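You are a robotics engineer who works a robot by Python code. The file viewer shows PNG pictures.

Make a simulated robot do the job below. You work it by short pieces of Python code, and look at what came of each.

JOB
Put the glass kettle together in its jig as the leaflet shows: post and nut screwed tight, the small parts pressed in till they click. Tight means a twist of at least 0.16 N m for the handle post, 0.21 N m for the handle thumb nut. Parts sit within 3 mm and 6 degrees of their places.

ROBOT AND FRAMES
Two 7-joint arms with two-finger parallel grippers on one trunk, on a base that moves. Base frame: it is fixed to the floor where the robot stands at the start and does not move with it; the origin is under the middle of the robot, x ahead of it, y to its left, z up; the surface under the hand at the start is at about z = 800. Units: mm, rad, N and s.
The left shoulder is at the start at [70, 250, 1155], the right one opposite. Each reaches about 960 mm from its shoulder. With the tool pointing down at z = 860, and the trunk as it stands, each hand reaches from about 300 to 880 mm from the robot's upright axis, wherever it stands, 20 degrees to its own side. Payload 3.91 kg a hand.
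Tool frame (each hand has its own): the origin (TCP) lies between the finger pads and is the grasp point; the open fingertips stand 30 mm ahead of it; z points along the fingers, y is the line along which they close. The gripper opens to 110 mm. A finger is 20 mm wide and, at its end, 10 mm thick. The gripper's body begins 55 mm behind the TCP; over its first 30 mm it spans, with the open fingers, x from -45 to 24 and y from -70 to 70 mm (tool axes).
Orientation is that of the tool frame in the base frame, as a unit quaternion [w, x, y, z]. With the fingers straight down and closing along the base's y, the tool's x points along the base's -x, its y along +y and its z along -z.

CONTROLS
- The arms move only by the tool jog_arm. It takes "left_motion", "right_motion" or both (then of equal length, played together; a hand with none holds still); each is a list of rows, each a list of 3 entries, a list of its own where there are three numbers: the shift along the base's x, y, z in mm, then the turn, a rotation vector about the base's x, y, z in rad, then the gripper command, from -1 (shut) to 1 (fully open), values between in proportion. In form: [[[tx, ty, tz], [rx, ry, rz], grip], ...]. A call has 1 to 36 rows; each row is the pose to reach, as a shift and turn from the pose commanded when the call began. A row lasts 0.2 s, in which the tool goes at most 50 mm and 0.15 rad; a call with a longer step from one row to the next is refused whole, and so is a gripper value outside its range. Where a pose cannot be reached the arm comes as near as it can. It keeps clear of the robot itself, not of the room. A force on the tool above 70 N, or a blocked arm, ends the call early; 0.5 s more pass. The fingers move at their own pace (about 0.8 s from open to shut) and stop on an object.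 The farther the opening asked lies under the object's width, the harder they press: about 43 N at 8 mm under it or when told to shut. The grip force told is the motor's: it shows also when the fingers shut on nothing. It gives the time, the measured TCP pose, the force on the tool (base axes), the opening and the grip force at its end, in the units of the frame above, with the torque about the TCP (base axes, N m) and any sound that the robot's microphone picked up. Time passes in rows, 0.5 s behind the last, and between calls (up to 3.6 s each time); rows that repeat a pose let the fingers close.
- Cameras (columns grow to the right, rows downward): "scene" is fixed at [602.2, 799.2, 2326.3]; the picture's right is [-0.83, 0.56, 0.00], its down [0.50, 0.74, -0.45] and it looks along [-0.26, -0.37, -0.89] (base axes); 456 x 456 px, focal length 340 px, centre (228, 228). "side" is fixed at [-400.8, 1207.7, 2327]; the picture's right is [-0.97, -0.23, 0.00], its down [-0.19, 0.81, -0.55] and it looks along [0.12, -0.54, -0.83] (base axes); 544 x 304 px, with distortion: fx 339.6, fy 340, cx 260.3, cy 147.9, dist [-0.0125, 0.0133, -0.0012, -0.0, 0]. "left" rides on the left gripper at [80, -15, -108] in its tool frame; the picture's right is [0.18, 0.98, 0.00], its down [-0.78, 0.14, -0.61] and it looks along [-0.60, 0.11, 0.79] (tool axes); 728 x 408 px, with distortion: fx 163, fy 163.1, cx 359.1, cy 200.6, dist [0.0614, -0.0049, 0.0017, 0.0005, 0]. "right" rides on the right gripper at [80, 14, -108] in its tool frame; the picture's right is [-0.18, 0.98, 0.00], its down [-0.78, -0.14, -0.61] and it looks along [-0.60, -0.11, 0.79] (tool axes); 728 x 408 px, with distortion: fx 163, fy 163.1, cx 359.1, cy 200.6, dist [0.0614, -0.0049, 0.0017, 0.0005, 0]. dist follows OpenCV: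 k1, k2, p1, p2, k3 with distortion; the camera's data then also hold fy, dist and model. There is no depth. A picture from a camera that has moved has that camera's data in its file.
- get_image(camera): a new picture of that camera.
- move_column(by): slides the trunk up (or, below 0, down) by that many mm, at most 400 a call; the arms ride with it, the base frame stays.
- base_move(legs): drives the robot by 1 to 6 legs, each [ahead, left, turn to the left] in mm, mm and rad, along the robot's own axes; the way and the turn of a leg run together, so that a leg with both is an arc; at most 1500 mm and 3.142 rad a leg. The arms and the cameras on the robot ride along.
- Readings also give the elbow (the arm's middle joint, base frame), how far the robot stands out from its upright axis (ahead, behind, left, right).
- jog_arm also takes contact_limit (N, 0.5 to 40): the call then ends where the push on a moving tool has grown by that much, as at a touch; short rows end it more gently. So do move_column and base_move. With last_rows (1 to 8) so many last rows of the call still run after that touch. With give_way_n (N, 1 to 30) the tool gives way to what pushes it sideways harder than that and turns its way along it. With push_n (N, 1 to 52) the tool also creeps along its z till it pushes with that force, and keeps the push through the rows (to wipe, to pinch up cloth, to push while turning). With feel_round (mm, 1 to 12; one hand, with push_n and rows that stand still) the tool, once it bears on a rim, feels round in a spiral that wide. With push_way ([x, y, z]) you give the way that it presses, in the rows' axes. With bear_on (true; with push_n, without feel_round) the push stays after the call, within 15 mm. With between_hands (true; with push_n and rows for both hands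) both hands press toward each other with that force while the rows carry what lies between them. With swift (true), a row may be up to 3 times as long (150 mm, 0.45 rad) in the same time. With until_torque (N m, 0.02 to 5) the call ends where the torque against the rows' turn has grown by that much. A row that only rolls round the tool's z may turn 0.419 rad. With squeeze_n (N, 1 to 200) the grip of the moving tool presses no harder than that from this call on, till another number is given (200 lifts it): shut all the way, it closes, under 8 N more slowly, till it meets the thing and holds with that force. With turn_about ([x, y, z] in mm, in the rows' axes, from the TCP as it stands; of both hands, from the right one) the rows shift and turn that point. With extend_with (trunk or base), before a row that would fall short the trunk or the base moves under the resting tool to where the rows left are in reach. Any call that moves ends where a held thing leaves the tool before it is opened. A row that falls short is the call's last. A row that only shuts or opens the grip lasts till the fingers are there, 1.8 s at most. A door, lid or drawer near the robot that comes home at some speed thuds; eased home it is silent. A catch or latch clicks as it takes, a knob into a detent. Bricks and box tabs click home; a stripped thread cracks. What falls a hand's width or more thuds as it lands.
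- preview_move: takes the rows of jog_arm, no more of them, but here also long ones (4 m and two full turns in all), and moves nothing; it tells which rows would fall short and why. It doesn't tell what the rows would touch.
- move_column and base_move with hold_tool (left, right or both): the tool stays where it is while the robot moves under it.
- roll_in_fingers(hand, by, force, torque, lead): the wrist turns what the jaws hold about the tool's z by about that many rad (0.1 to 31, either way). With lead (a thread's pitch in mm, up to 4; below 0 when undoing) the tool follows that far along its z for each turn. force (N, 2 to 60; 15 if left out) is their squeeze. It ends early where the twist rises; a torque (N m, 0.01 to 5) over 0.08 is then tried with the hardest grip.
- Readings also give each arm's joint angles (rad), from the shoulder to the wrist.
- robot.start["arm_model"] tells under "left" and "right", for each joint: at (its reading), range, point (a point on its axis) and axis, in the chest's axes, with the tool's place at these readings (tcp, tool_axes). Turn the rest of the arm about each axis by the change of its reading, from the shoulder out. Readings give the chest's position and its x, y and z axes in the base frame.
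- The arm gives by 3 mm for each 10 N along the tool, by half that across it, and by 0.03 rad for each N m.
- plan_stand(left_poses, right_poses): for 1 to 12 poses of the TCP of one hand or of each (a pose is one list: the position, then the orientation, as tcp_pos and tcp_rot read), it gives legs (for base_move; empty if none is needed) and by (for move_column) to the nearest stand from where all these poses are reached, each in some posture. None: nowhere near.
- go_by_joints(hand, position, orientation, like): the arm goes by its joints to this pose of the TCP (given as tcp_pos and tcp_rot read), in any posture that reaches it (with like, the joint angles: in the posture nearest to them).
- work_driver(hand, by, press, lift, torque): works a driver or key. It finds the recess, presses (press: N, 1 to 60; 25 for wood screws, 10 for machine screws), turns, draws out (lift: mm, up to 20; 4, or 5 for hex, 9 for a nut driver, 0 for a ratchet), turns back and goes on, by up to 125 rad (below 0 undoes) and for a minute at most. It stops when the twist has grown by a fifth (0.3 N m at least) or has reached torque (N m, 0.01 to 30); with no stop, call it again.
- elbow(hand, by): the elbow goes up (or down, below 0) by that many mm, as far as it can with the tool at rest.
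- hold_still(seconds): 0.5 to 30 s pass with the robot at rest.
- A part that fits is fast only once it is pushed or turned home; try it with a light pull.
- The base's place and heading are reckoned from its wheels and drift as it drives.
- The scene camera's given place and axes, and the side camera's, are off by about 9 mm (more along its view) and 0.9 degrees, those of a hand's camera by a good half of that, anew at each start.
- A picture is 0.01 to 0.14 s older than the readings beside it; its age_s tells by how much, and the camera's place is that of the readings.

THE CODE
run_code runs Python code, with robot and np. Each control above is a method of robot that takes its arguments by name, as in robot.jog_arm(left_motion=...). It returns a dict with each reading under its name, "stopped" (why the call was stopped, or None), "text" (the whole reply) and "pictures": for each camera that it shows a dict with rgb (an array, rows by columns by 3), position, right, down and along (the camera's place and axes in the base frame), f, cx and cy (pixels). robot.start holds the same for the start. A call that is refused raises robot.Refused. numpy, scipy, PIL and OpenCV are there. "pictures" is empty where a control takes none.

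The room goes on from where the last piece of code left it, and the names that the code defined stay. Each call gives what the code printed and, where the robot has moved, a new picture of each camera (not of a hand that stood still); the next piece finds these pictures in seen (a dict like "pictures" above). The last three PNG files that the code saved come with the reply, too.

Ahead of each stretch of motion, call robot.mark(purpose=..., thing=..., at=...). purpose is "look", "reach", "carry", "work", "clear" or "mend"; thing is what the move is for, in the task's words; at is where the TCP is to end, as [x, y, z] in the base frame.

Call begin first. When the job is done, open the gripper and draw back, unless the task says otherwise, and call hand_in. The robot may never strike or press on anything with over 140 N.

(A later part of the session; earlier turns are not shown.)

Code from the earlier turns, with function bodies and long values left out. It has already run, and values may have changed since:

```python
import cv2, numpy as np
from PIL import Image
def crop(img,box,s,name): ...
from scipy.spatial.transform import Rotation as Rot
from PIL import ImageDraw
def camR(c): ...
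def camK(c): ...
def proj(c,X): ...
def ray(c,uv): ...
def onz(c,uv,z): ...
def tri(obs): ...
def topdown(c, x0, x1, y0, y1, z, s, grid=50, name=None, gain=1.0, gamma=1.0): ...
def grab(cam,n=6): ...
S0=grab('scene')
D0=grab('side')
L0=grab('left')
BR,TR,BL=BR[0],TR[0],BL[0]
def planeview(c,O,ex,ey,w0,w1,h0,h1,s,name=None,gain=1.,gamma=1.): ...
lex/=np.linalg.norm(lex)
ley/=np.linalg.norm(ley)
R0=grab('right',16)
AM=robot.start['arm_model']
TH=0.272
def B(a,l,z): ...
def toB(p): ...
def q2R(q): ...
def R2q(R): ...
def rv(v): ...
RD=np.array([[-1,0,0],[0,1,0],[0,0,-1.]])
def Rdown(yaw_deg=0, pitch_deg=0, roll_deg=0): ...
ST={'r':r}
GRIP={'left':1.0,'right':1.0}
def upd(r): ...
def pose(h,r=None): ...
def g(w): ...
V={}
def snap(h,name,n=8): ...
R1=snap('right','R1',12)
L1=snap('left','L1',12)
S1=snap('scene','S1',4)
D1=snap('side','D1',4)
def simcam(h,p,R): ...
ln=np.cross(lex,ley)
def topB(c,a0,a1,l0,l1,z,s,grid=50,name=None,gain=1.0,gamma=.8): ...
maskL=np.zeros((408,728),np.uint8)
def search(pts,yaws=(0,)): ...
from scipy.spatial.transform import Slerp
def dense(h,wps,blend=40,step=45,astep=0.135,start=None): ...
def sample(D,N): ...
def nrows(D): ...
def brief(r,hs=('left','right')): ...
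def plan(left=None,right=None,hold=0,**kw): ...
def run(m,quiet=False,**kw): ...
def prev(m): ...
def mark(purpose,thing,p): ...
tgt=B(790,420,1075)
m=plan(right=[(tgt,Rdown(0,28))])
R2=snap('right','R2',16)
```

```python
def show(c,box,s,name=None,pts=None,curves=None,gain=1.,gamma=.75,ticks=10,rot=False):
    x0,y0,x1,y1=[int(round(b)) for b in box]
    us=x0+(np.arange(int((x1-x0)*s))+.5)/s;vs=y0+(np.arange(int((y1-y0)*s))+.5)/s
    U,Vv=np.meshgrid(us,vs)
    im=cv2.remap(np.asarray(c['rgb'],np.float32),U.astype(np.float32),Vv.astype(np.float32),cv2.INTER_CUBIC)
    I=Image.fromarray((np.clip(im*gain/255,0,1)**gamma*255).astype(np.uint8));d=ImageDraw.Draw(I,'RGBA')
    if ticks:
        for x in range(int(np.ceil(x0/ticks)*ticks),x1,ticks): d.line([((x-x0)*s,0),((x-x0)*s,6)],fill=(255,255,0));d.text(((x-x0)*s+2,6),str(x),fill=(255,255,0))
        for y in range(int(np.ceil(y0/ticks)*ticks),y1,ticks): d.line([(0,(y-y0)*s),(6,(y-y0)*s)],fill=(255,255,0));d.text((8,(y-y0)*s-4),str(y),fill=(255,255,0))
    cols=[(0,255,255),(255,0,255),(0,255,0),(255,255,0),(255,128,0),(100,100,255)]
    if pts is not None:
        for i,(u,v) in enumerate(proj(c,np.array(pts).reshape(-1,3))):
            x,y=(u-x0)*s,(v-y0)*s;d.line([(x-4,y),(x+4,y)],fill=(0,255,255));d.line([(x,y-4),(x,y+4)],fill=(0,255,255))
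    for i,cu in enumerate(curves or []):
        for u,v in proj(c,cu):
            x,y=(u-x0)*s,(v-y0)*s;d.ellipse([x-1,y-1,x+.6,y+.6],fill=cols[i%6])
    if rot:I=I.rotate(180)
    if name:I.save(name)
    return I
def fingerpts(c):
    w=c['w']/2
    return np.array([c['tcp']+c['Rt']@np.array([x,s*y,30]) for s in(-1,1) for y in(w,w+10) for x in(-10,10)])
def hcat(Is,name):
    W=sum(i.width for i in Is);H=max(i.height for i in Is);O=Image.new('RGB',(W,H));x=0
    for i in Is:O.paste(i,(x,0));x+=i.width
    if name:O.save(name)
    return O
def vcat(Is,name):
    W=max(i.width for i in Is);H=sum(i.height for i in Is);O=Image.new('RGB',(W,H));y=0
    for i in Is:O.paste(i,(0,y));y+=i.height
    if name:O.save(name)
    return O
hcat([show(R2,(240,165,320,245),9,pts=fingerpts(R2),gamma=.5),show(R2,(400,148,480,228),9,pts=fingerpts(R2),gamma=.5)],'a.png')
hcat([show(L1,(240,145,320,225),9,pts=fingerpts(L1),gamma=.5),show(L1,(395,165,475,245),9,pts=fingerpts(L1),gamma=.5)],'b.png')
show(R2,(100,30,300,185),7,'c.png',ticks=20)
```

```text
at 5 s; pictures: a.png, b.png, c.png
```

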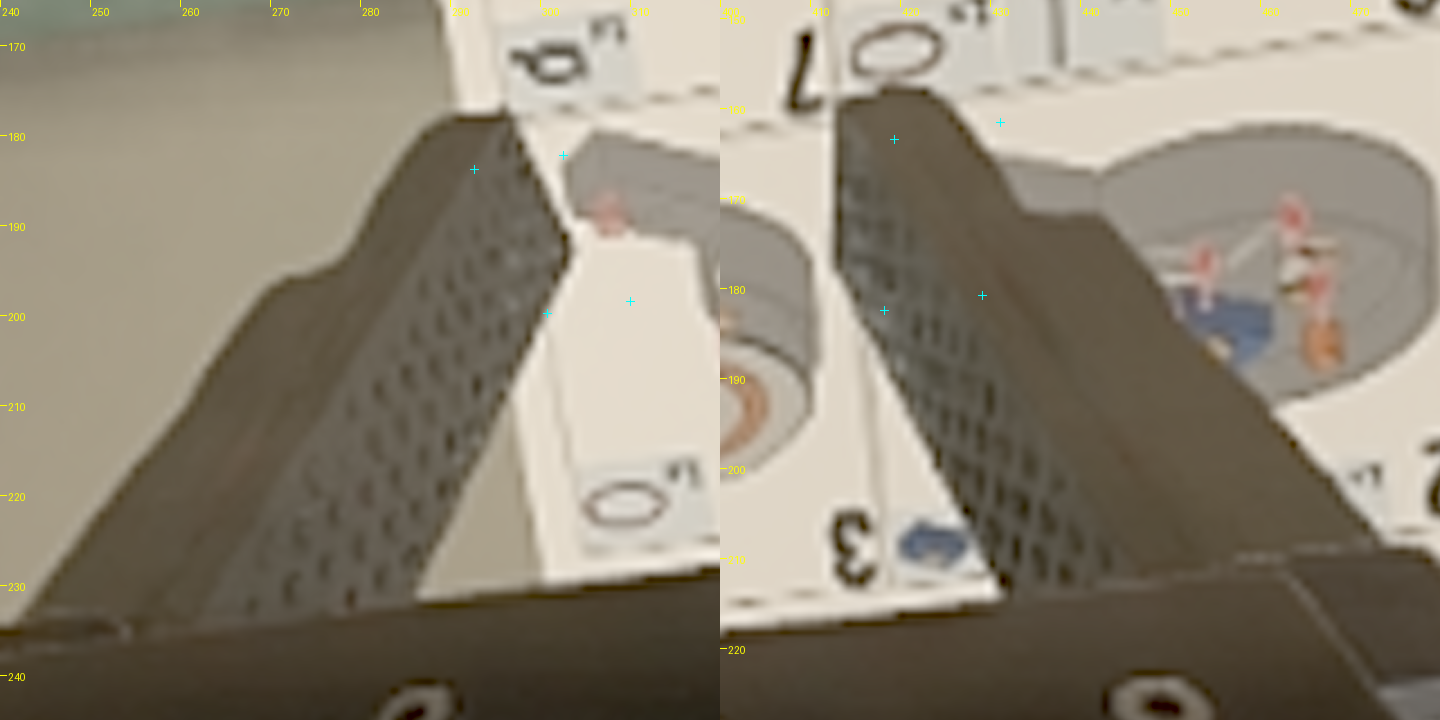

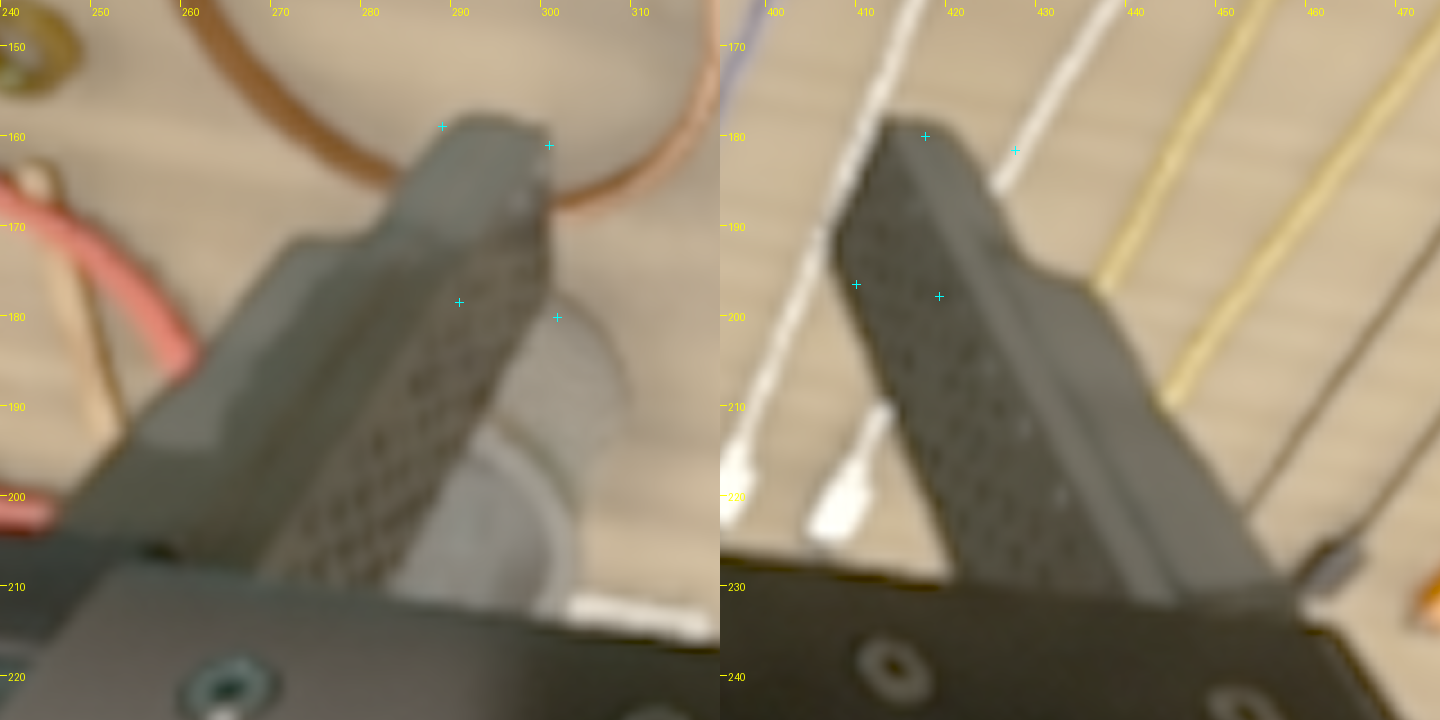

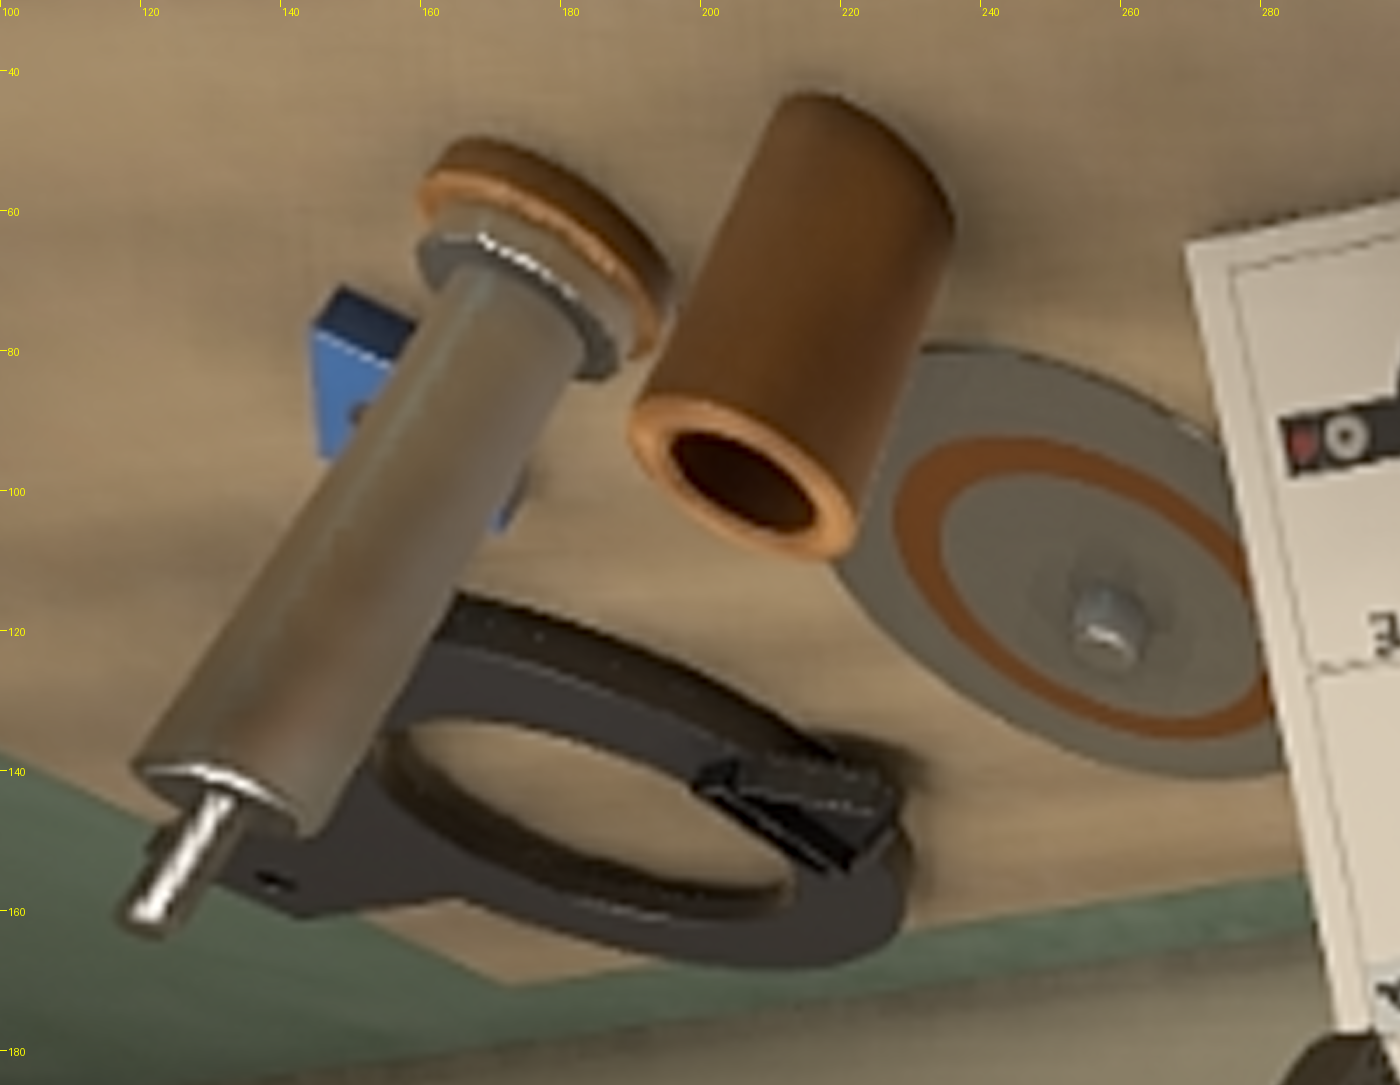

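```python
from scipy.optimize import least_squares
V['S0']=S0;V['D0']=D0;S0['hand']='scene';D0['hand']='side'
for k,c in V.items():
    c['raw']=dict(position=np.array(c['position']),right=np.array(c['right']),down=np.array(c['down']),along=np.array(c['along']))
OBS={}
def ob(view,name,uv,sig=0.6): OBS.setdefault(name,{})[view]=(np.array(uv,float),sig)
def obB(view,d,a1,l1,s,z=800,sig=.6):
    for n,(X,Y) in d.items(): ob(view,n,proj(V[view],B(a1-Y/s,l1-X/s,z)),sig)
def obT(view,d,x1,y1,s,z=800,sig=.6):
    for n,(X,Y) in d.items(): ob(view,n,proj(V[view],np.array([x1-Y/s,y1-X/s,z])),sig)
obB('R1',dict(wf=(787,497),wn=(784,640),orr=(718,567),rect=(809,568),nut=(1111,772),peg=(1283,658),hole=(996,565),f1=(510,598),f2=(821,762),lamp=(621,787),sw=(474,676),sleeve=(951,183),cRF=(1512,819),BR=(790,262)),960,750,1.7)
obB('L1',dict(wf=(797,483),rect=(822,556),hole=(1047,537),f1=(540,582),f2=(851,742),lamp=(650,768),sw=(494,661),sleeve=(1170,97),cLF=(47,797),BR=(792,255)),960,750,1.7,sig=.8)
obT('R0',dict(wf=(689,605),wn=(724,735),orr=(647,686),rect=(728,665),nut=(1046,771),peg=(1157,624),hole=(864,612),f1=(453,767),f2=(778,835),sleeve=(583,271),cRF=(1446,713),BR=(636,394),tip=(524,31)),950,900,1.6)
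obT('L0',dict(wf=(615,530),wn=(646,641),orr=(578,601),rect=(650,581),nut=(933,667),peg=(1041,534),f1=(423,671),f2=(704,725),lamp=(551,792),sw=(411,741),cRF=(1258,622),cLF=(105,940)),950,900,1.4)
obT('S0',dict(wf=(635,546),wn=(667,656),orr=(598,614),nut=(947,681),peg=(1049,559),f1=(449,688),f2=(723,741),lamp=(577,807),sw=(436,753),cRF=(1286,619),cLF=(125,953),sleeve=(701,350),BR=(582,360),tip=(834,316),heat=(659,220),therm=(843,273),chole=(1077,42)),950,900,1.4,sig=.4)
obT('D0',dict(wf=(613,545),wn=(645,656),orr=(577,614),peg=(1032,545),cRF=(1256,624),cLF=(95,963),sleeve=(715,266),BR=(559,354),tip=(872,165),heat=(640,216),therm=(822,272),lamp=(561,801),sw=(414,753)),950,900,1.4,sig=.5)
ob('R2','sleeve',(206.3,98.6));ob('R2','tip',(120.7,161.7),1);ob('R2','BR',(269.3,64.9));ob('R2','heat',(258.3,121.5),1);ob('R2','chole',(139,155.7),1)
ob('S0','TR',(126.9,372.7),.5);ob('D0','TR',(31.8,132.8),.5);ob('R0','TR',(638.7,283.5),.8)
ob('S0','BL',(246.3,418.9),.5);ob('D0','BL',(68.7,239.2),.5)
for n,(X,Y) in dict(TL=(83,0)).items(): pass
ob('R1','BL',proj(R1,BR+lex*(-440+80/3.2)+ley*(310-945/3.2)),1)
ob('R1','TL',proj(R1,BR+lex*(-440+82/3.2)+ley*(310-0/3.2)),1);ob('R2','TL',proj(R2,BR+lex*(-440+89/3.4)+ley*(310-2/3.4)),.8)
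FING=[('right',(10,-55.1,30),(297.0,177.7)),('right',(-10,-55.1,30),(303.6,192.6)),('right',(10,55.1,30),(412.9,159.3)),('right',(-10,55.1,30),(412.7,178.2)),
      ('left',(10,-55,30),(300.7,159.2)),('left',(-10,-55,30),(301.2,176.5)),('left',(10,55,30),(412.8,178.2)),('left',(-10,55,30),(407.4,192.8))]
def orth(M):u,s,vt=np.linalg.svd(M);return u@vt
NOM={'left':(np.array([80.3,-14.6,-107.6]),orth((camR(L0)@L0['Rt']+camR(L1)@L1['Rt'])/2)),'right':(np.array([80.3,14.,-107.6]),orth(sum(camR(c)@c['Rt'] for c in(R0,R1,R2))/3))}
CAL={'left':np.zeros(6),'right':np.zeros(6),'scene':np.zeros(6),'side':np.zeros(6)}
PRE=('R0','L0')
def mkcam(c,cal,dv=np.zeros(6),odo=None):
    h=c['hand'];o=dict(c)
    if h in NOM:
        t,Rc=NOM[h];Rt=rv(dv[3:]*1e-3)@c['Rt'];p=c['tcp']+dv[:3]+Rt@(t+cal[:3]);M=Rc@rv(cal[3:]*1e-3).T@Rt.T
        if odo is not None: Ro=rv(odo[3:]*1e-3);p=Ro@p+odo[:3];M=M@Ro.T
    else:
        p=c['raw']['position']+cal[:3];M=camR(c['raw'])@rv(cal[3:]*1e-3).T
    o.update(position=p,right=M[0],down=M[1],along=M[2]);return o
def toolcam(h,cal):
    c=dict(R1 if h=='right' else L1);c.update(tcp=np.zeros(3),Rt=np.eye(3));return mkcam(c,cal)
PT={}
def BA(verbose=True):
    names=[n for n in OBS if len(OBS[n])>=2];views=sorted({v for n in names for v in OBS[n]});hv=[v for v in views if V[v]['hand'] in NOM]
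    X0=np.array([PT[n] if n in PT else tri([(V[v],o[0]) for v,o in OBS[n].items()])[0] for n in names])
    hs=list(CAL)
    x0=np.r_[np.concatenate([CAL[h] for h in hs]),np.zeros(6),np.zeros(6*len(hv)),X0.ravel()]
    idx={v:[i for i,n in enumerate(names) if v in OBS[n]] for v in views}
    uv={v:np.array([OBS[names[i]][v][0] for i in idx[v]]) for v in views};sg={v:np.array([OBS[names[i]][v][1] for i in idx[v]])[:,None] for v in views}
    def un(x):
        cal={h:x[6*i:6*i+6] for i,h in enumerate(hs)};odo=x[24:30];dv={v:x[30+6*i:36+6*i] for i,v in enumerate(hv)};X=x[30+6*len(hv):].reshape(-1,3)
        return cal,odo,dv,X,{v:mkcam(V[v],cal[V[v]['hand']],dv.get(v,np.zeros(6)),odo if v in PRE else None) for v in views}
    def f(x):
        cal,odo,dv,X,cs=un(x);o=[((proj(cs[v],X[idx[v]])-uv[v])/sg[v]).ravel() for v in views]
        tc={h:toolcam(h,cal[h]) for h in NOM}
        o+=[(proj(tc[h],np.array(p,float))-q)/.7 for h,p,q in FING]
        o+=[cal[h]/([4,4,4,7,7,7] if h in NOM else [9,9,12,12,12,12]) for h in hs]+[odo/[5,5,.7,.7,.7,8]]+[dv[v]/[.5,.5,.5,1.5,1.5,1.5] for v in hv]
        return np.concatenate(o)
    s=least_squares(f,x0,loss='soft_l1',f_scale=1.5);cal,odo,dv,X,cs=un(s.x)
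    sd=np.sqrt(np.diag(np.linalg.inv(s.jac.T@s.jac)))
    CAL.update(cal);PT.update(zip(names,X))
    for v in V:
        c=cs[v] if v in cs else mkcam(V[v],cal[V[v]['hand']])
        V[v].update({k:c[k] for k in('position','right','down','along')})
    if verbose:
        for i,h in enumerate(hs):print(h,cal[h].round(1),'+-',sd[6*i:6*i+6].round(1))
        print('odo',odo.round(1),{v:d.round(1).tolist() for v,d in dv.items()})
        for i,n in enumerate(names):print(n,toB(X[i]).round(1),sd[30+6*len(hv)+3*i:][:3].round(1),{v:(proj(cs[v],X[i])-o[0]).round(1).tolist() for v,o in OBS[n].items() if np.abs(proj(cs[v],X[i])-o[0]).max()>.9})
        print('fing',[(proj(toolcam(h,cal[h]),np.array(p,float))-q).round(1).tolist() for h,p,q in FING])
BA()
```

```text
left [ 2.2  1.1 -5.7 -1.3 -6.2 -2.1] +- [0.9 0.7 1.1 3.1 4.4 2.6]
right [-1.3  3.8 -1.   1.6 -4.6 -9.7] +- [0.8 0.6 0.9 2.7 4.4 2.8]
scene [ -0.6  -5.2   9.2  12.7  -6.6 -12.6] +- [7.4 6.6 4.9 4.5 5.  3.2]
side [  5.8  -1.9   4.2   6.2  -8.9 -10.1] +- [7.9 7.1 8.8 4.3 5.2 3.6]
odo [-0.4  2.9  0.4  0.1 -0.2 -2.7] {'L0': [-0.1, -0.0, 0.1, 0.1, 0.1, -0.2], 'L1': [0.0, 0.1, -0.0, 0.1, -0.3, 0.3], 'R0': [0.1, 0.1, 0.1, 0.1, -0.4, -0.3], 'R1': [0.0, -0.0, -0.0, -0.4, 0.1, 0.4], 'R2': [-0.1, -0.0, -0.2, 0.1, 0.2, 0.2]}
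wf [670.6 295.2 817.1] [1.8 1.4 2.1] {}
wn [589.  295.2 817.2] [1.6 1.4 2.2] {}
orr [630.3 333.3 816.3] [1.7 1.4 2.2] {}
rect [629.5 281.7 817.4] [1.7 1.4 2. ] {}
nut [516.4 111.3 821.7] [1.8 1.7 2.3] {}
peg [580.8  22.8 831.2] [2.  1.9 2.4] {}
hole [629.1 183.5 837. ] [1.8 1.5 2.1] {}
f1 [609.8 450.1 824.4] [1.6 1.2 2.2] {}
f2 [520.4 274.5 823.8] [1.6 1.4 2. ] {}
lamp [505.  387.1 823. ] [1.5 1.3 2.3] {}
sw [567.1 471.5 817.9] [1.5 1.2 2.3] {}
sleeve [788.8 234.8 906.3] [1.7 1.4 1.8] {}
cRF [ 490.  -133.6  805.5] [2.4 2.6 2.9] {}
BR [806.6 294.8 815.4] [1.9 1.3 2.3] {'D0': [1.2, 0.4]}
cLF [492.6 724.3 802.9] [1.6 1.6 2.7] {}
tip [787.5 166.3 992.4] [1.6 1.6 1.7] {'D0': [-2.5, -2.6], 'R2': [0.4, -2.0]}
heat [885.8 215.9 826.3] [2.8 2.2 4.1] {}
therm [813.6 100.9 821.4] [2.9 3.2 6.2] {}
chole [ 922.9 -100.1  828.2] [3.1 3.8 4.4] {}
TR [ 957.2  295.1 1074.7] [2.1 2.  2.1] {}
BL [809.7 714.7 814.9] [2.4 2.  3.9] {}
TL [ 971.4  725.3 1068.8] [5.7 9.8 2.8] {}
fing [[-0.5, -0.5], [0.8, 1.2], [0.3, -0.2], [-0.3, 0.2], [-0.0, -0.5], [0.3, 0.8], [0.6, -0.8], [-1.3, 0.5]]
at 5 s; pictures: none, as the robot has not moved
```

```python
tc=toolcam('right',CAL['right'])
for uv in[(232,400),(240,378),(460,400),(450,382)]:
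    v=ray(tc,uv);p=tc['position'];t=-(p[:2]@v[:2])/(v[:2]@v[:2]);X=p+t*v;print(uv,X.round(1),np.linalg.norm(X[:2]).round(1))
for uv in[(147,372),(558,358),(208,272),(492,255)]:
    v=ray(tc,uv);p=tc['position'];print(uv,[(p+v*(x-p[0])/v[0]).round(0).tolist() for x in(24,30)])
D2=snap('side','D2',8);S2=snap('scene','S2',8)
hcat([show(D2,(40,110,130,260),7,ticks=20),show(S2,(160,280,240,380),9,ticks=20)],'a.png')
hcat([show(S1,(300,315,400,390),7,ticks=20),show(D1,(50,70,140,150),8,ticks=20)],'b.png')
topB(V['S0'],740,900,40,260,821,6,grid=20,name='c.png')
```

```text
(232, 400) [  17.8  -25.3 -104.2] 30.9
(240, 378) [  18.   -25.4 -100.7] 31.1
(460, 400) [   6.3   32.1 -104.3] 32.7
(450, 382) [   5.6   31.1 -101.3] 31.6
(147, 372) [[24.0, -49.0, -99.0], [30.0, -41.0, -100.0]]
(558, 358) [[24.0, 50.0, -99.0], [30.0, 47.0, -100.0]]
(208, 272) [[24.0, -54.0, -71.0], [30.0, -46.0, -75.0]]
(492, 255) [[24.0, 53.0, -76.0], [30.0, 49.0, -79.0]]
at 5 s; pictures: a.png, b.png, c.png
```

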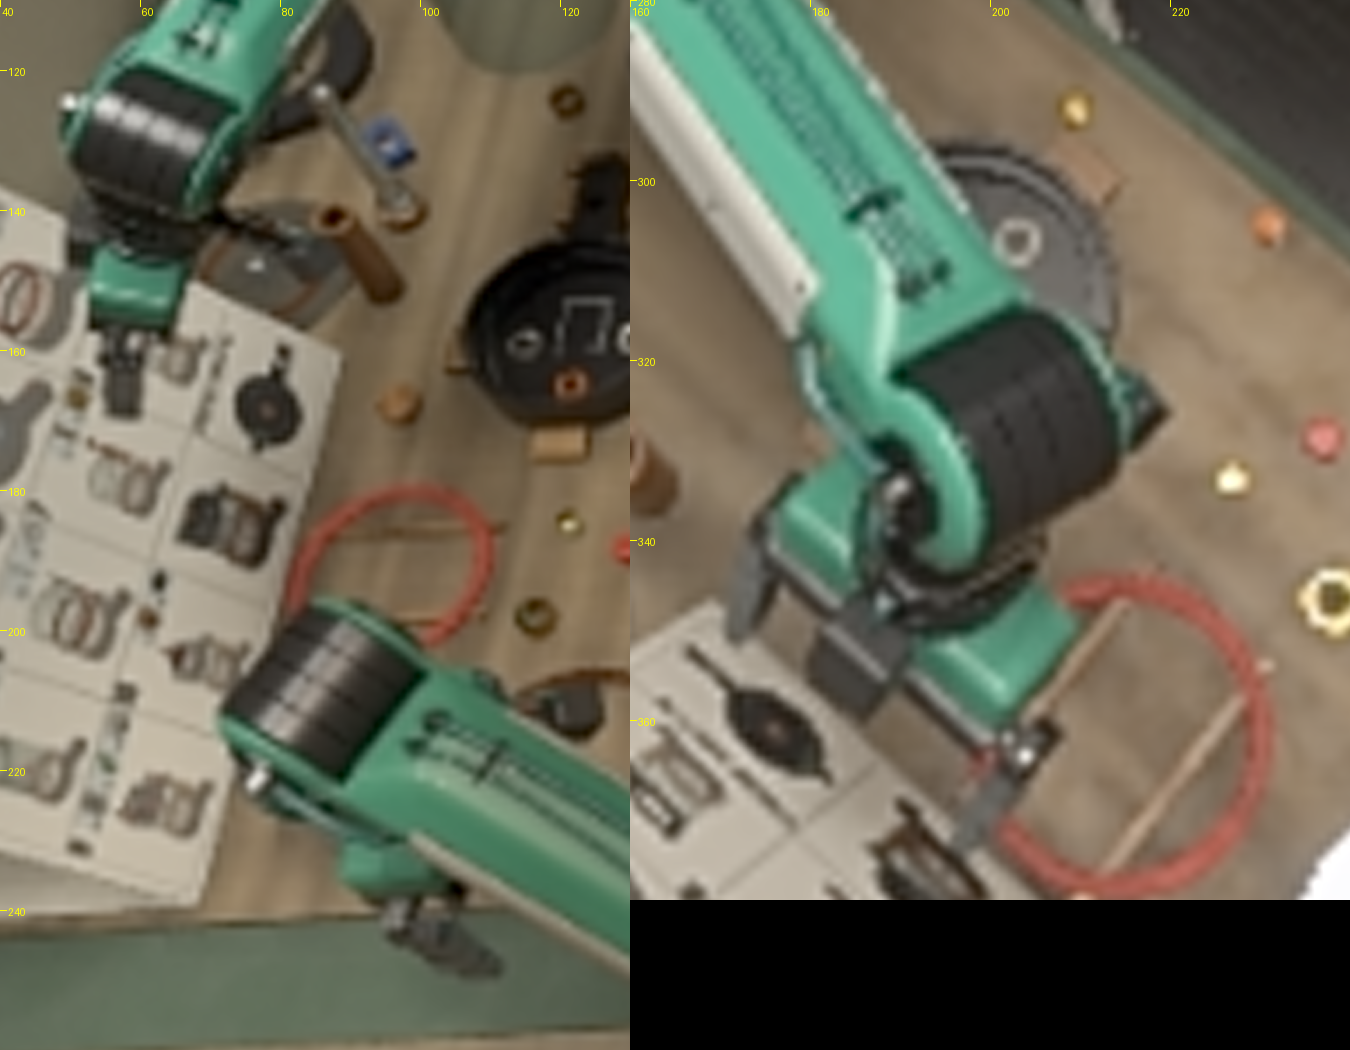

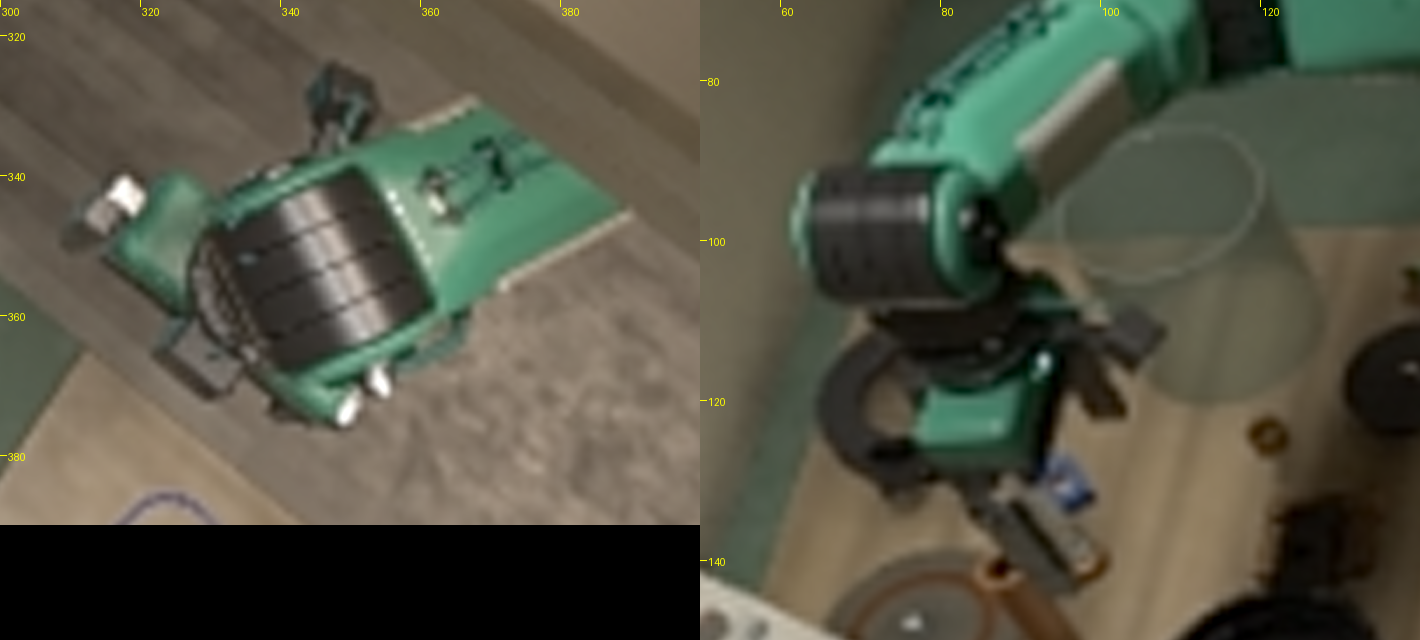

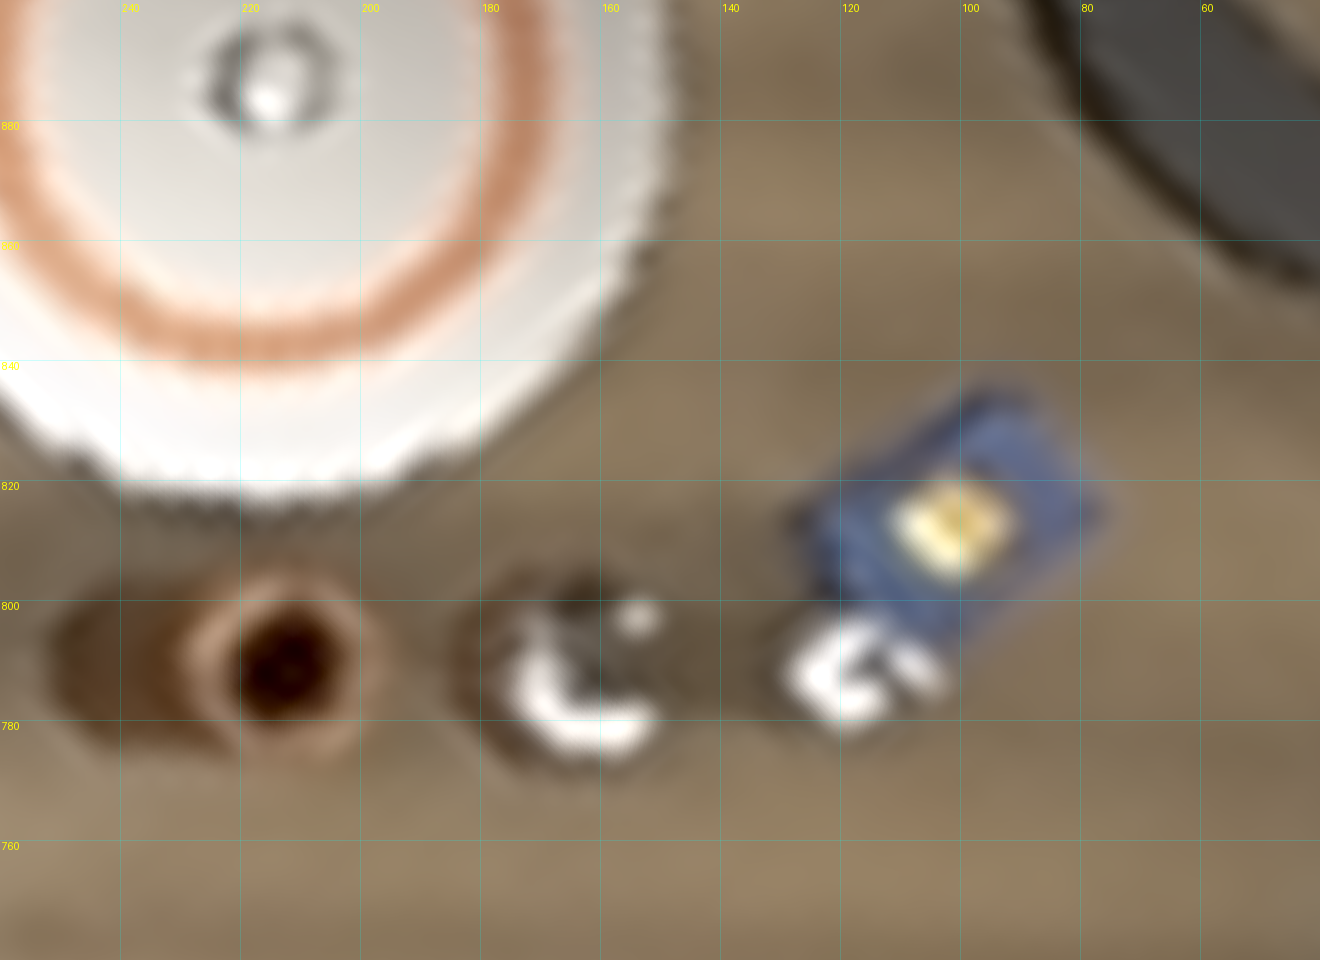

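```python
tR=B(815,99,935);tL=B(565,471,915)
m=plan(right=[(B(805,230,1070),Rdown(75,8),g(80)),(B(815,99,1062),Rdown(123),g(60)),(tR,Rdown(123),g(56),35)],
       left=[(B(540,560,1020),Rdown(0),g(60)),(tL,Rdown(0),g(36))],blend=35)
p=prev(m)
if 'every row' in p['text']:
    mark("reach","blue block and red switch (small parts)",tR)
    r=run(m);R3=snap('right','R3',10);L2=snap('left','L2',10)
```

```text
22 rows: every row is in reach
left B [562.3 469.4 916.8] ypr [0.04 0.24 0.08] F [ 0.  -0.2  0.2] M [-0.02  0.02  0.02] w 35.6 0.0 q [-1.059, 2.447, 0.831, 2.257, 1.639, -1.031, 1.405] elb [ 484.  781. 1297.]
right B [815.2  98.6 937.7] ypr [123.09   0.28   0.23] F [-0.1 -0.5  0.8] M [ 0.02 -0.01 -0.03] w 55.8 0.0 q [1.494, 0.552, -1.504, 1.382, 1.504, -1.585, -1.328] elb [ 546. -158. 1129.]
t: 10.7 | left joints allow a turn about the tool's z of: [4.363, -1.571] | right joints allow a turn about the tool's z of: [4.363, -1.571] | stopped: None | chest z 1153.1
at 11 s; pictures: scene, right, left, side
```

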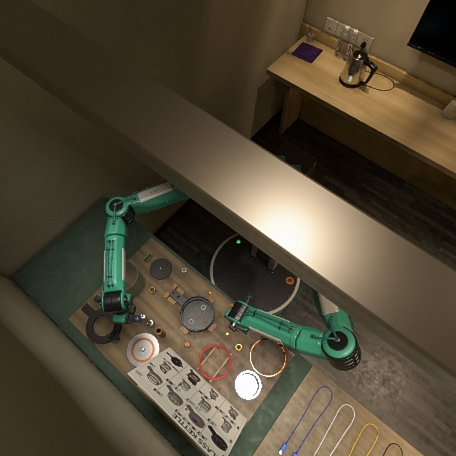

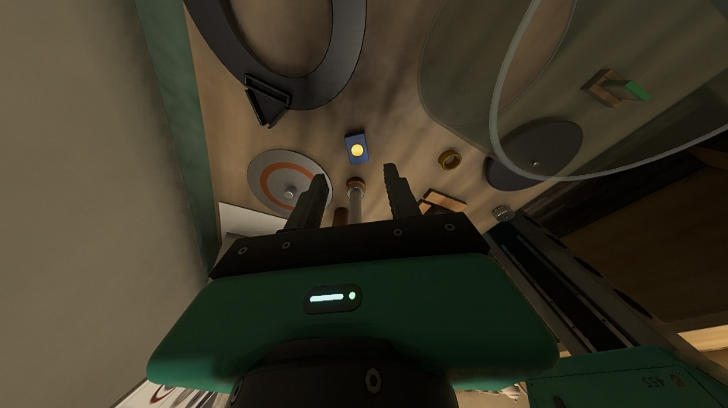

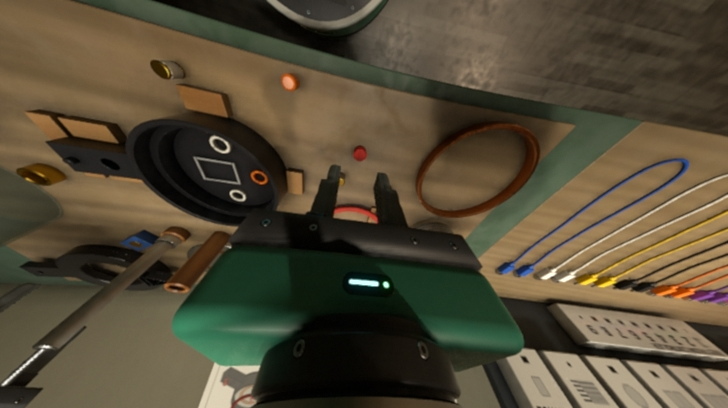

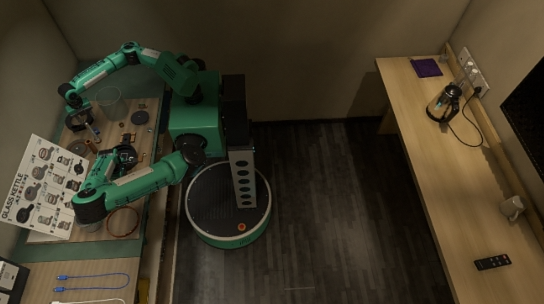

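```python
def snap(h,name,n=8):
    c=grab(h,n); c['hand']=h
    c['raw']=dict(position=np.array(c['position']),right=np.array(c['right']),down=np.array(c['down']),along=np.array(c['along']))
    if h in NOM:
        c['tcp'],c['Rt']=pose(h); c['w']=ST['r'][h+'_grip_width']
    o=mkcam(c,CAL[h]);V[name]=o; return o
for k in('R3','L2'):
    c=V[k];c['raw']=dict(position=np.array(c['position']),right=np.array(c['right']),down=np.array(c['down']),along=np.array(c['along']))
    print(k,(c['Rt'].T@(c['position']-c['tcp'])).round(1),(Rot.from_matrix(NOM[c['hand']][1].T@camR(c)@c['Rt']).as_rotvec()*1e3).round(1))
    c.update(mkcam(c,CAL[c['hand']]))
allp=np.array(list(PT.values()))
hcat([show(R3,(270,120,410,215),6,pts=np.r_[allp,fingerpts(R3)],gamma=.6),show(R3,(430,140,550,235),6,pts=allp,gamma=.6)],'a.png')
show(L2,(40,50,400,220),4.3,'b.png',pts=np.r_[allp,fingerpts(L2)],gamma=.7,ticks=20)
```

```text
R3 [  79.    17.3 -106.4] [ 1.3  3.3 -0.6]
L2 [  78.9  -14.7 -107.1] [-0.8 -0.1  1. ]
at 11 s; pictures: a.png, b.png
```

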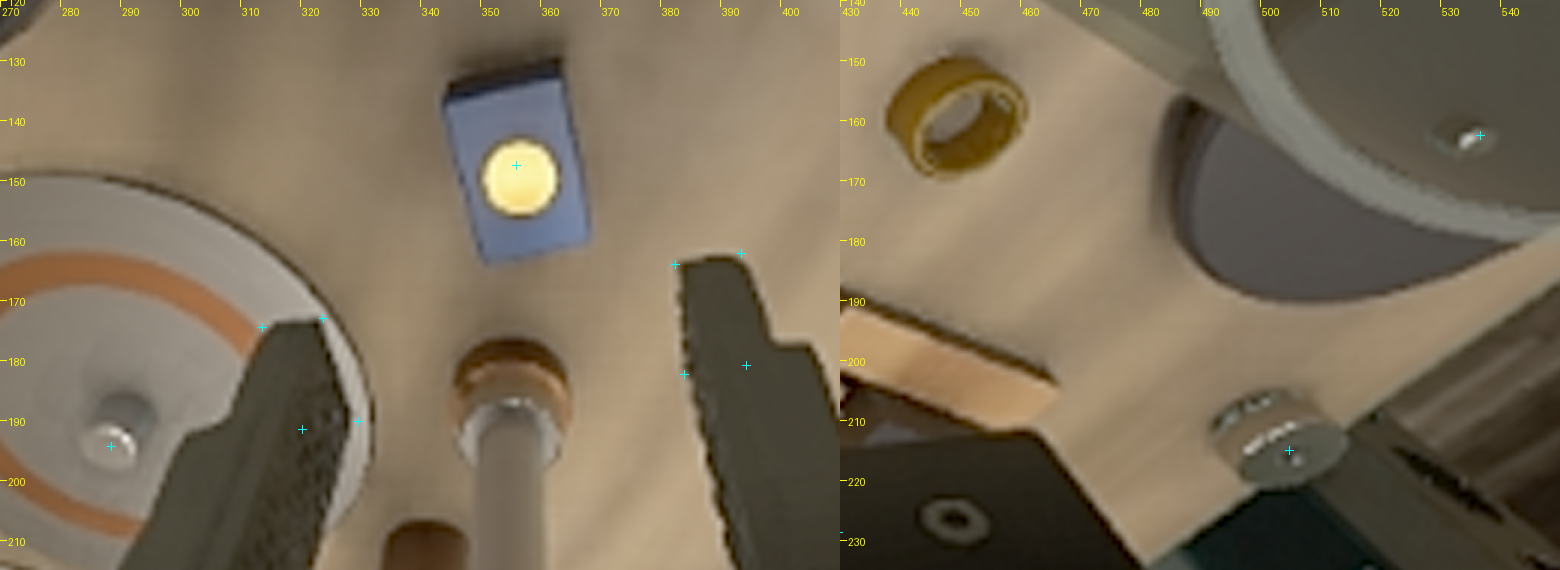

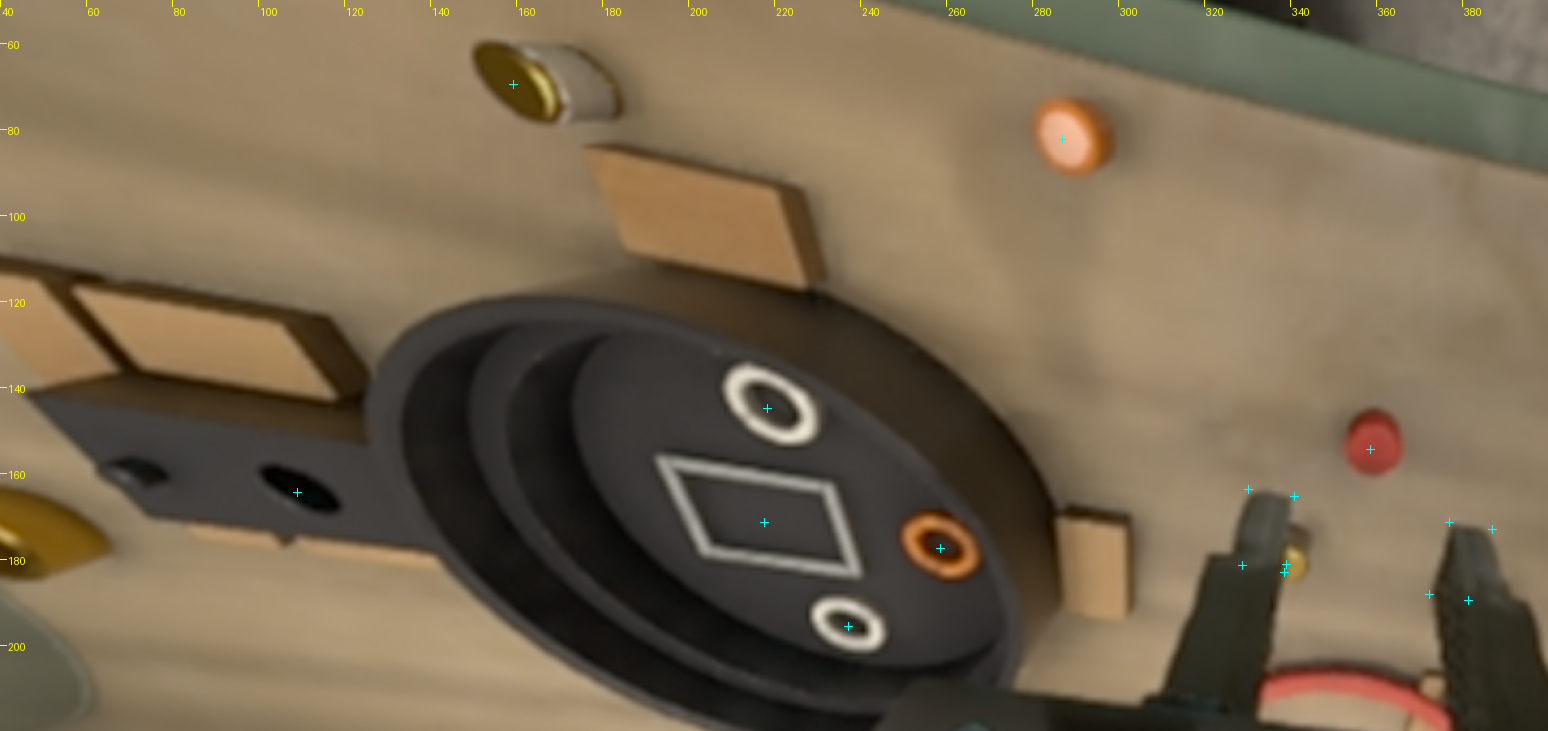

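```python
def fk(h,r):
    A=AM[h];T=np.eye(4)
    for q,q0,p,ax in zip(r[h+'_joint angles'],A['at'],A['point'],A['axis']):
        ax=np.array(ax)/np.linalg.norm(ax);R=rv(ax*(q-q0));M=np.eye(4);M[:3,:3]=R;M[:3,3]=p-R@p;T=T@M
    p=T[:3,:3]@A['tcp']+T[:3,3];R=T[:3,:3]@np.array(A['tool_axes']).T
    C=orth(np.array(r['chest axes']).T);return C@p+r['chest position'],C@R
for rr in(robot.start,ST['r']):
  for h in('left','right'):
    p,R=fk(h,rr);p2,R2_=pose(h,rr);print(h,(p-p2).round(1),(Rot.from_matrix(R@R2_.T).as_rotvec()*1e3).round(1))
def px(box,s,X,Y,off=0): return (box[0]+(X-off)/s,box[1]+Y/s)
b=(270,120);ob('R3','therm',px(b,6,520,178),.4);ob('R3','heat',px(b,6,110,450),.8)
b=(430,140);ob('R3','nut',px(b,6,1292,458,840),.7);ob('R3','peg',px(b,6,1478,137,840),1.5)
b=(40,50)
for n,(X,Y) in dict(wn=(769,404),wf=(847,623),orr=(940,545),hole=(298,488),f2=(512,82),lamp=(1064,139),sw=(1373,445)).items(): ob('L2',n,px(b,4.3,X,Y),.5)
rc=onz(L2,[px(b,4.3,*p) for p in[(663,459),(831,487),(855,572),(707,551)]],817);ob('L2','rect',proj(L2,rc.mean(0)),.5);print(toB(rc).round(1))
FING+=[('right',(10,-27.9,30),px((270,120),6,321,319)),('right',(-10,-27.9,30),px((270,120),6,351,415)),('right',(10,27.9,30),px((270,120),6,679,263)),
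       ('left',(10,-17.8,30),px(b,4.3,1290,497)),('left',(10,17.8,30),px(b,4.3,1453,527))]
BA()
R3=V['R3']
for z in(818,821,824):
    cs=toB(onz(R3,[px((270,120),6,*p) for p in[(445,103),(562,75),(591,240),(484,265)]],z));print(z,cs.round(1).tolist(),cs.mean(0).round(1),np.linalg.norm(np.roll(cs,1,0)-cs,axis=1).round(1))
print(toB(onz(R3,[px((270,120),6,*p) for p in[(447,84),(560,56)]],804)).round(1))
```

```text
left [-3.1 -3.   1.6] [ 2.4 -2.3 -3.2]
right [-2.6 -2.6  0.4] [ 2.8 -0.6  2.5]
left [-2.5 -3.1  1.1] [ 2.  -1.2 -1.8]
right [-2.4 -2.9  2.8] [ 1.8 -2.5  0.4]
[[612.1 260.2 817. ]
 [612.5 305.1 817. ]
 [645.1 303.7 817. ]
 [645.  259.9 817. ]]
Traceback (most recent call last):
  File "code15", line 19, in <module>
    BA()
    ~~^^
  File "code11", line 61, in BA
    c=cs[v] if v in cs else mkcam(V[v],cal[V[v]['hand']])
                            ~~~~~^^^^^^^^^^^^^^^^^^^^^^^^
  File "code11", line 36, in mkcam
    p=c['raw']['position']+cal[:3];M=camR(c['raw'])@rv(cal[3:]*1e-3).T
      ~^^^^^^^
KeyError: 'raw'
at 11 s; pictures: none, as the robot has not moved
```

```python
for k,c in V.items():
    if 'raw' not in c: c['raw']=dict(position=np.array(c['position']),right=np.array(c['right']),down=np.array(c['down']),along=np.array(c['along']))
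BA()
R3=V['R3']
for z in(818,821,824):
    cs=toB(onz(R3,[px((270,120),6,*p) for p in[(445,103),(562,75),(591,240),(484,265)]],z));print(z,cs.round(1).tolist(),cs.mean(0).round(1),np.linalg.norm(np.roll(cs,1,0)-cs,axis=1).round(1))
print(toB(onz(R3,[px((270,120),6,*p) for p in[(447,84),(560,56)]],804)).round(1))
```

```text
left [ 2.1  1.1 -5.6 -0.7 -5.1 -2.6] +- [0.7 0.5 1.  2.5 3.8 2.2]
right [-1.9  3.9 -1.   1.6 -1.9 -9.8] +- [0.7 0.5 0.7 2.  2.9 2.2]
scene [  0.5  -5.3   8.5  12.7  -5.5 -12.7] +- [7.1 6.6 4.2 4.4 4.7 2.8]
side [  5.2  -1.7   3.4   5.8  -9.  -10. ] +- [7.6 6.9 8.5 4.2 5.  3.3]
odo [-0.6  3.2  0.4  0.1 -0.2 -2.9] {'L0': [-0.1, -0.0, 0.1, 0.0, 0.2, -0.3], 'L1': [-0.0, 0.1, -0.0, 0.3, 0.0, 0.0], 'L2': [0.2, 0.0, 0.2, -0.1, -0.4, 0.4], 'R0': [0.1, 0.1, 0.1, 0.0, -0.6, -0.3], 'R1': [0.0, 0.0, -0.0, -0.2, 0.1, 0.3], 'R2': [-0.2, -0.1, -0.2, 0.1, 0.4, -0.0], 'R3': [0.0, -0.1, -0.1, -0.1, -0.1, 0.2]}
wf [669.7 295.3 817. ] [1.  0.7 1.3] {}
wn [588.3 295.5 816.9] [0.9 0.7 1.3] {}
orr [629.5 333.3 816.3] [1.  0.7 1.3] {}
rect [628.9 282.1 817.2] [1.  0.8 1.3] {}
nut [515.9 111.9 822.5] [1.  1.  1.4] {}
peg [580.3  23.1 831. ] [1.2 1.1 1.7] {}
hole [628.4 183.8 836.7] [1.  0.9 1.3] {}
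f1 [609.3 450.3 824.5] [1.  0.9 1.5] {}
f2 [520.  274.7 824.3] [0.8 0.9 1.2] {}
lamp [504.8 387.5 823.6] [0.8 0.8 1.8] {}
sw [566.2 471.9 817.3] [0.9 0.8 1.8] {}
sleeve [788.5 234.9 906. ] [1.  0.8 1.3] {}
cRF [ 489.5 -133.   805.8] [1.4 2.  2.4] {}
BR [806.1 294.9 815.1] [1.2 0.9 1.7] {'D0': [1.2, 0.4]}
cLF [492.1 724.3 802.8] [1.4 1.4 2.6] {}
tip [787.3 166.4 991.8] [1.2 1.1 1.5] {'S0': [-0.9, -0.5], 'D0': [-2.5, -2.6], 'R2': [0.3, -2.4]}
heat [885.3 216.3 826.5] [1.  1.2 1.9] {}
therm [812.  102.1 823.6] [0.8 0.9 2.5] {}
chole [922.2 -99.6 827.8] [2.4 3.1 4.2] {}
TR [ 956.9  295.  1073.8] [1.6 1.7 1.8] {}
BL [809.1 714.8 814.5] [2.  1.8 3.6] {}
TL [ 970.3  724.2 1068.4] [5.5 9.1 2.8] {}
fing [[-0.7, -0.6], [0.5, 1.2], [0.2, -0.3], [-0.4, 0.1], [-0.1, -0.4], [0.3, 0.9], [0.5, -0.7], [-1.3, 0.7], [0.2, -0.2], [1.1, 1.0], [-0.7, 0.1], [0.9, 0.1], [-0.8, -0.9]]
818 [[833.3, 95.1, 818.0], [811.6, 79.1, 818.0], [788.9, 111.5, 818.0], [810.8, 128.1, 818.0]] [811.1 103.4 818. ] [40.  27.  39.5 27.5]
821 [[833.4, 94.1, 821.0], [812.0, 78.4, 821.0], [789.6, 110.3, 821.0], [811.2, 126.8, 821.0]] [811.6 102.4 821. ] [39.5 26.6 38.9 27.1]
824 [[833.6, 93.2, 824.0], [812.4, 77.6, 824.0], [790.4, 109.1, 824.0], [811.7, 125.4, 824.0]] [812.  101.3 824. ] [39.  26.2 38.4 26.8]
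[[833.7  95.2 804. ]
 [811.8  79.  804. ]]
at 11 s; pictures: none, as the robot has not moved
```

```python
Is=[topB(V[k],570,690,245,355,816.8,4.6,grid=0,gamma=.55,gain=1.5) for k in('R0','L2','R1')]
hcat(Is,'a.png')
```

```text
at 11 s; pictures: a.png
```

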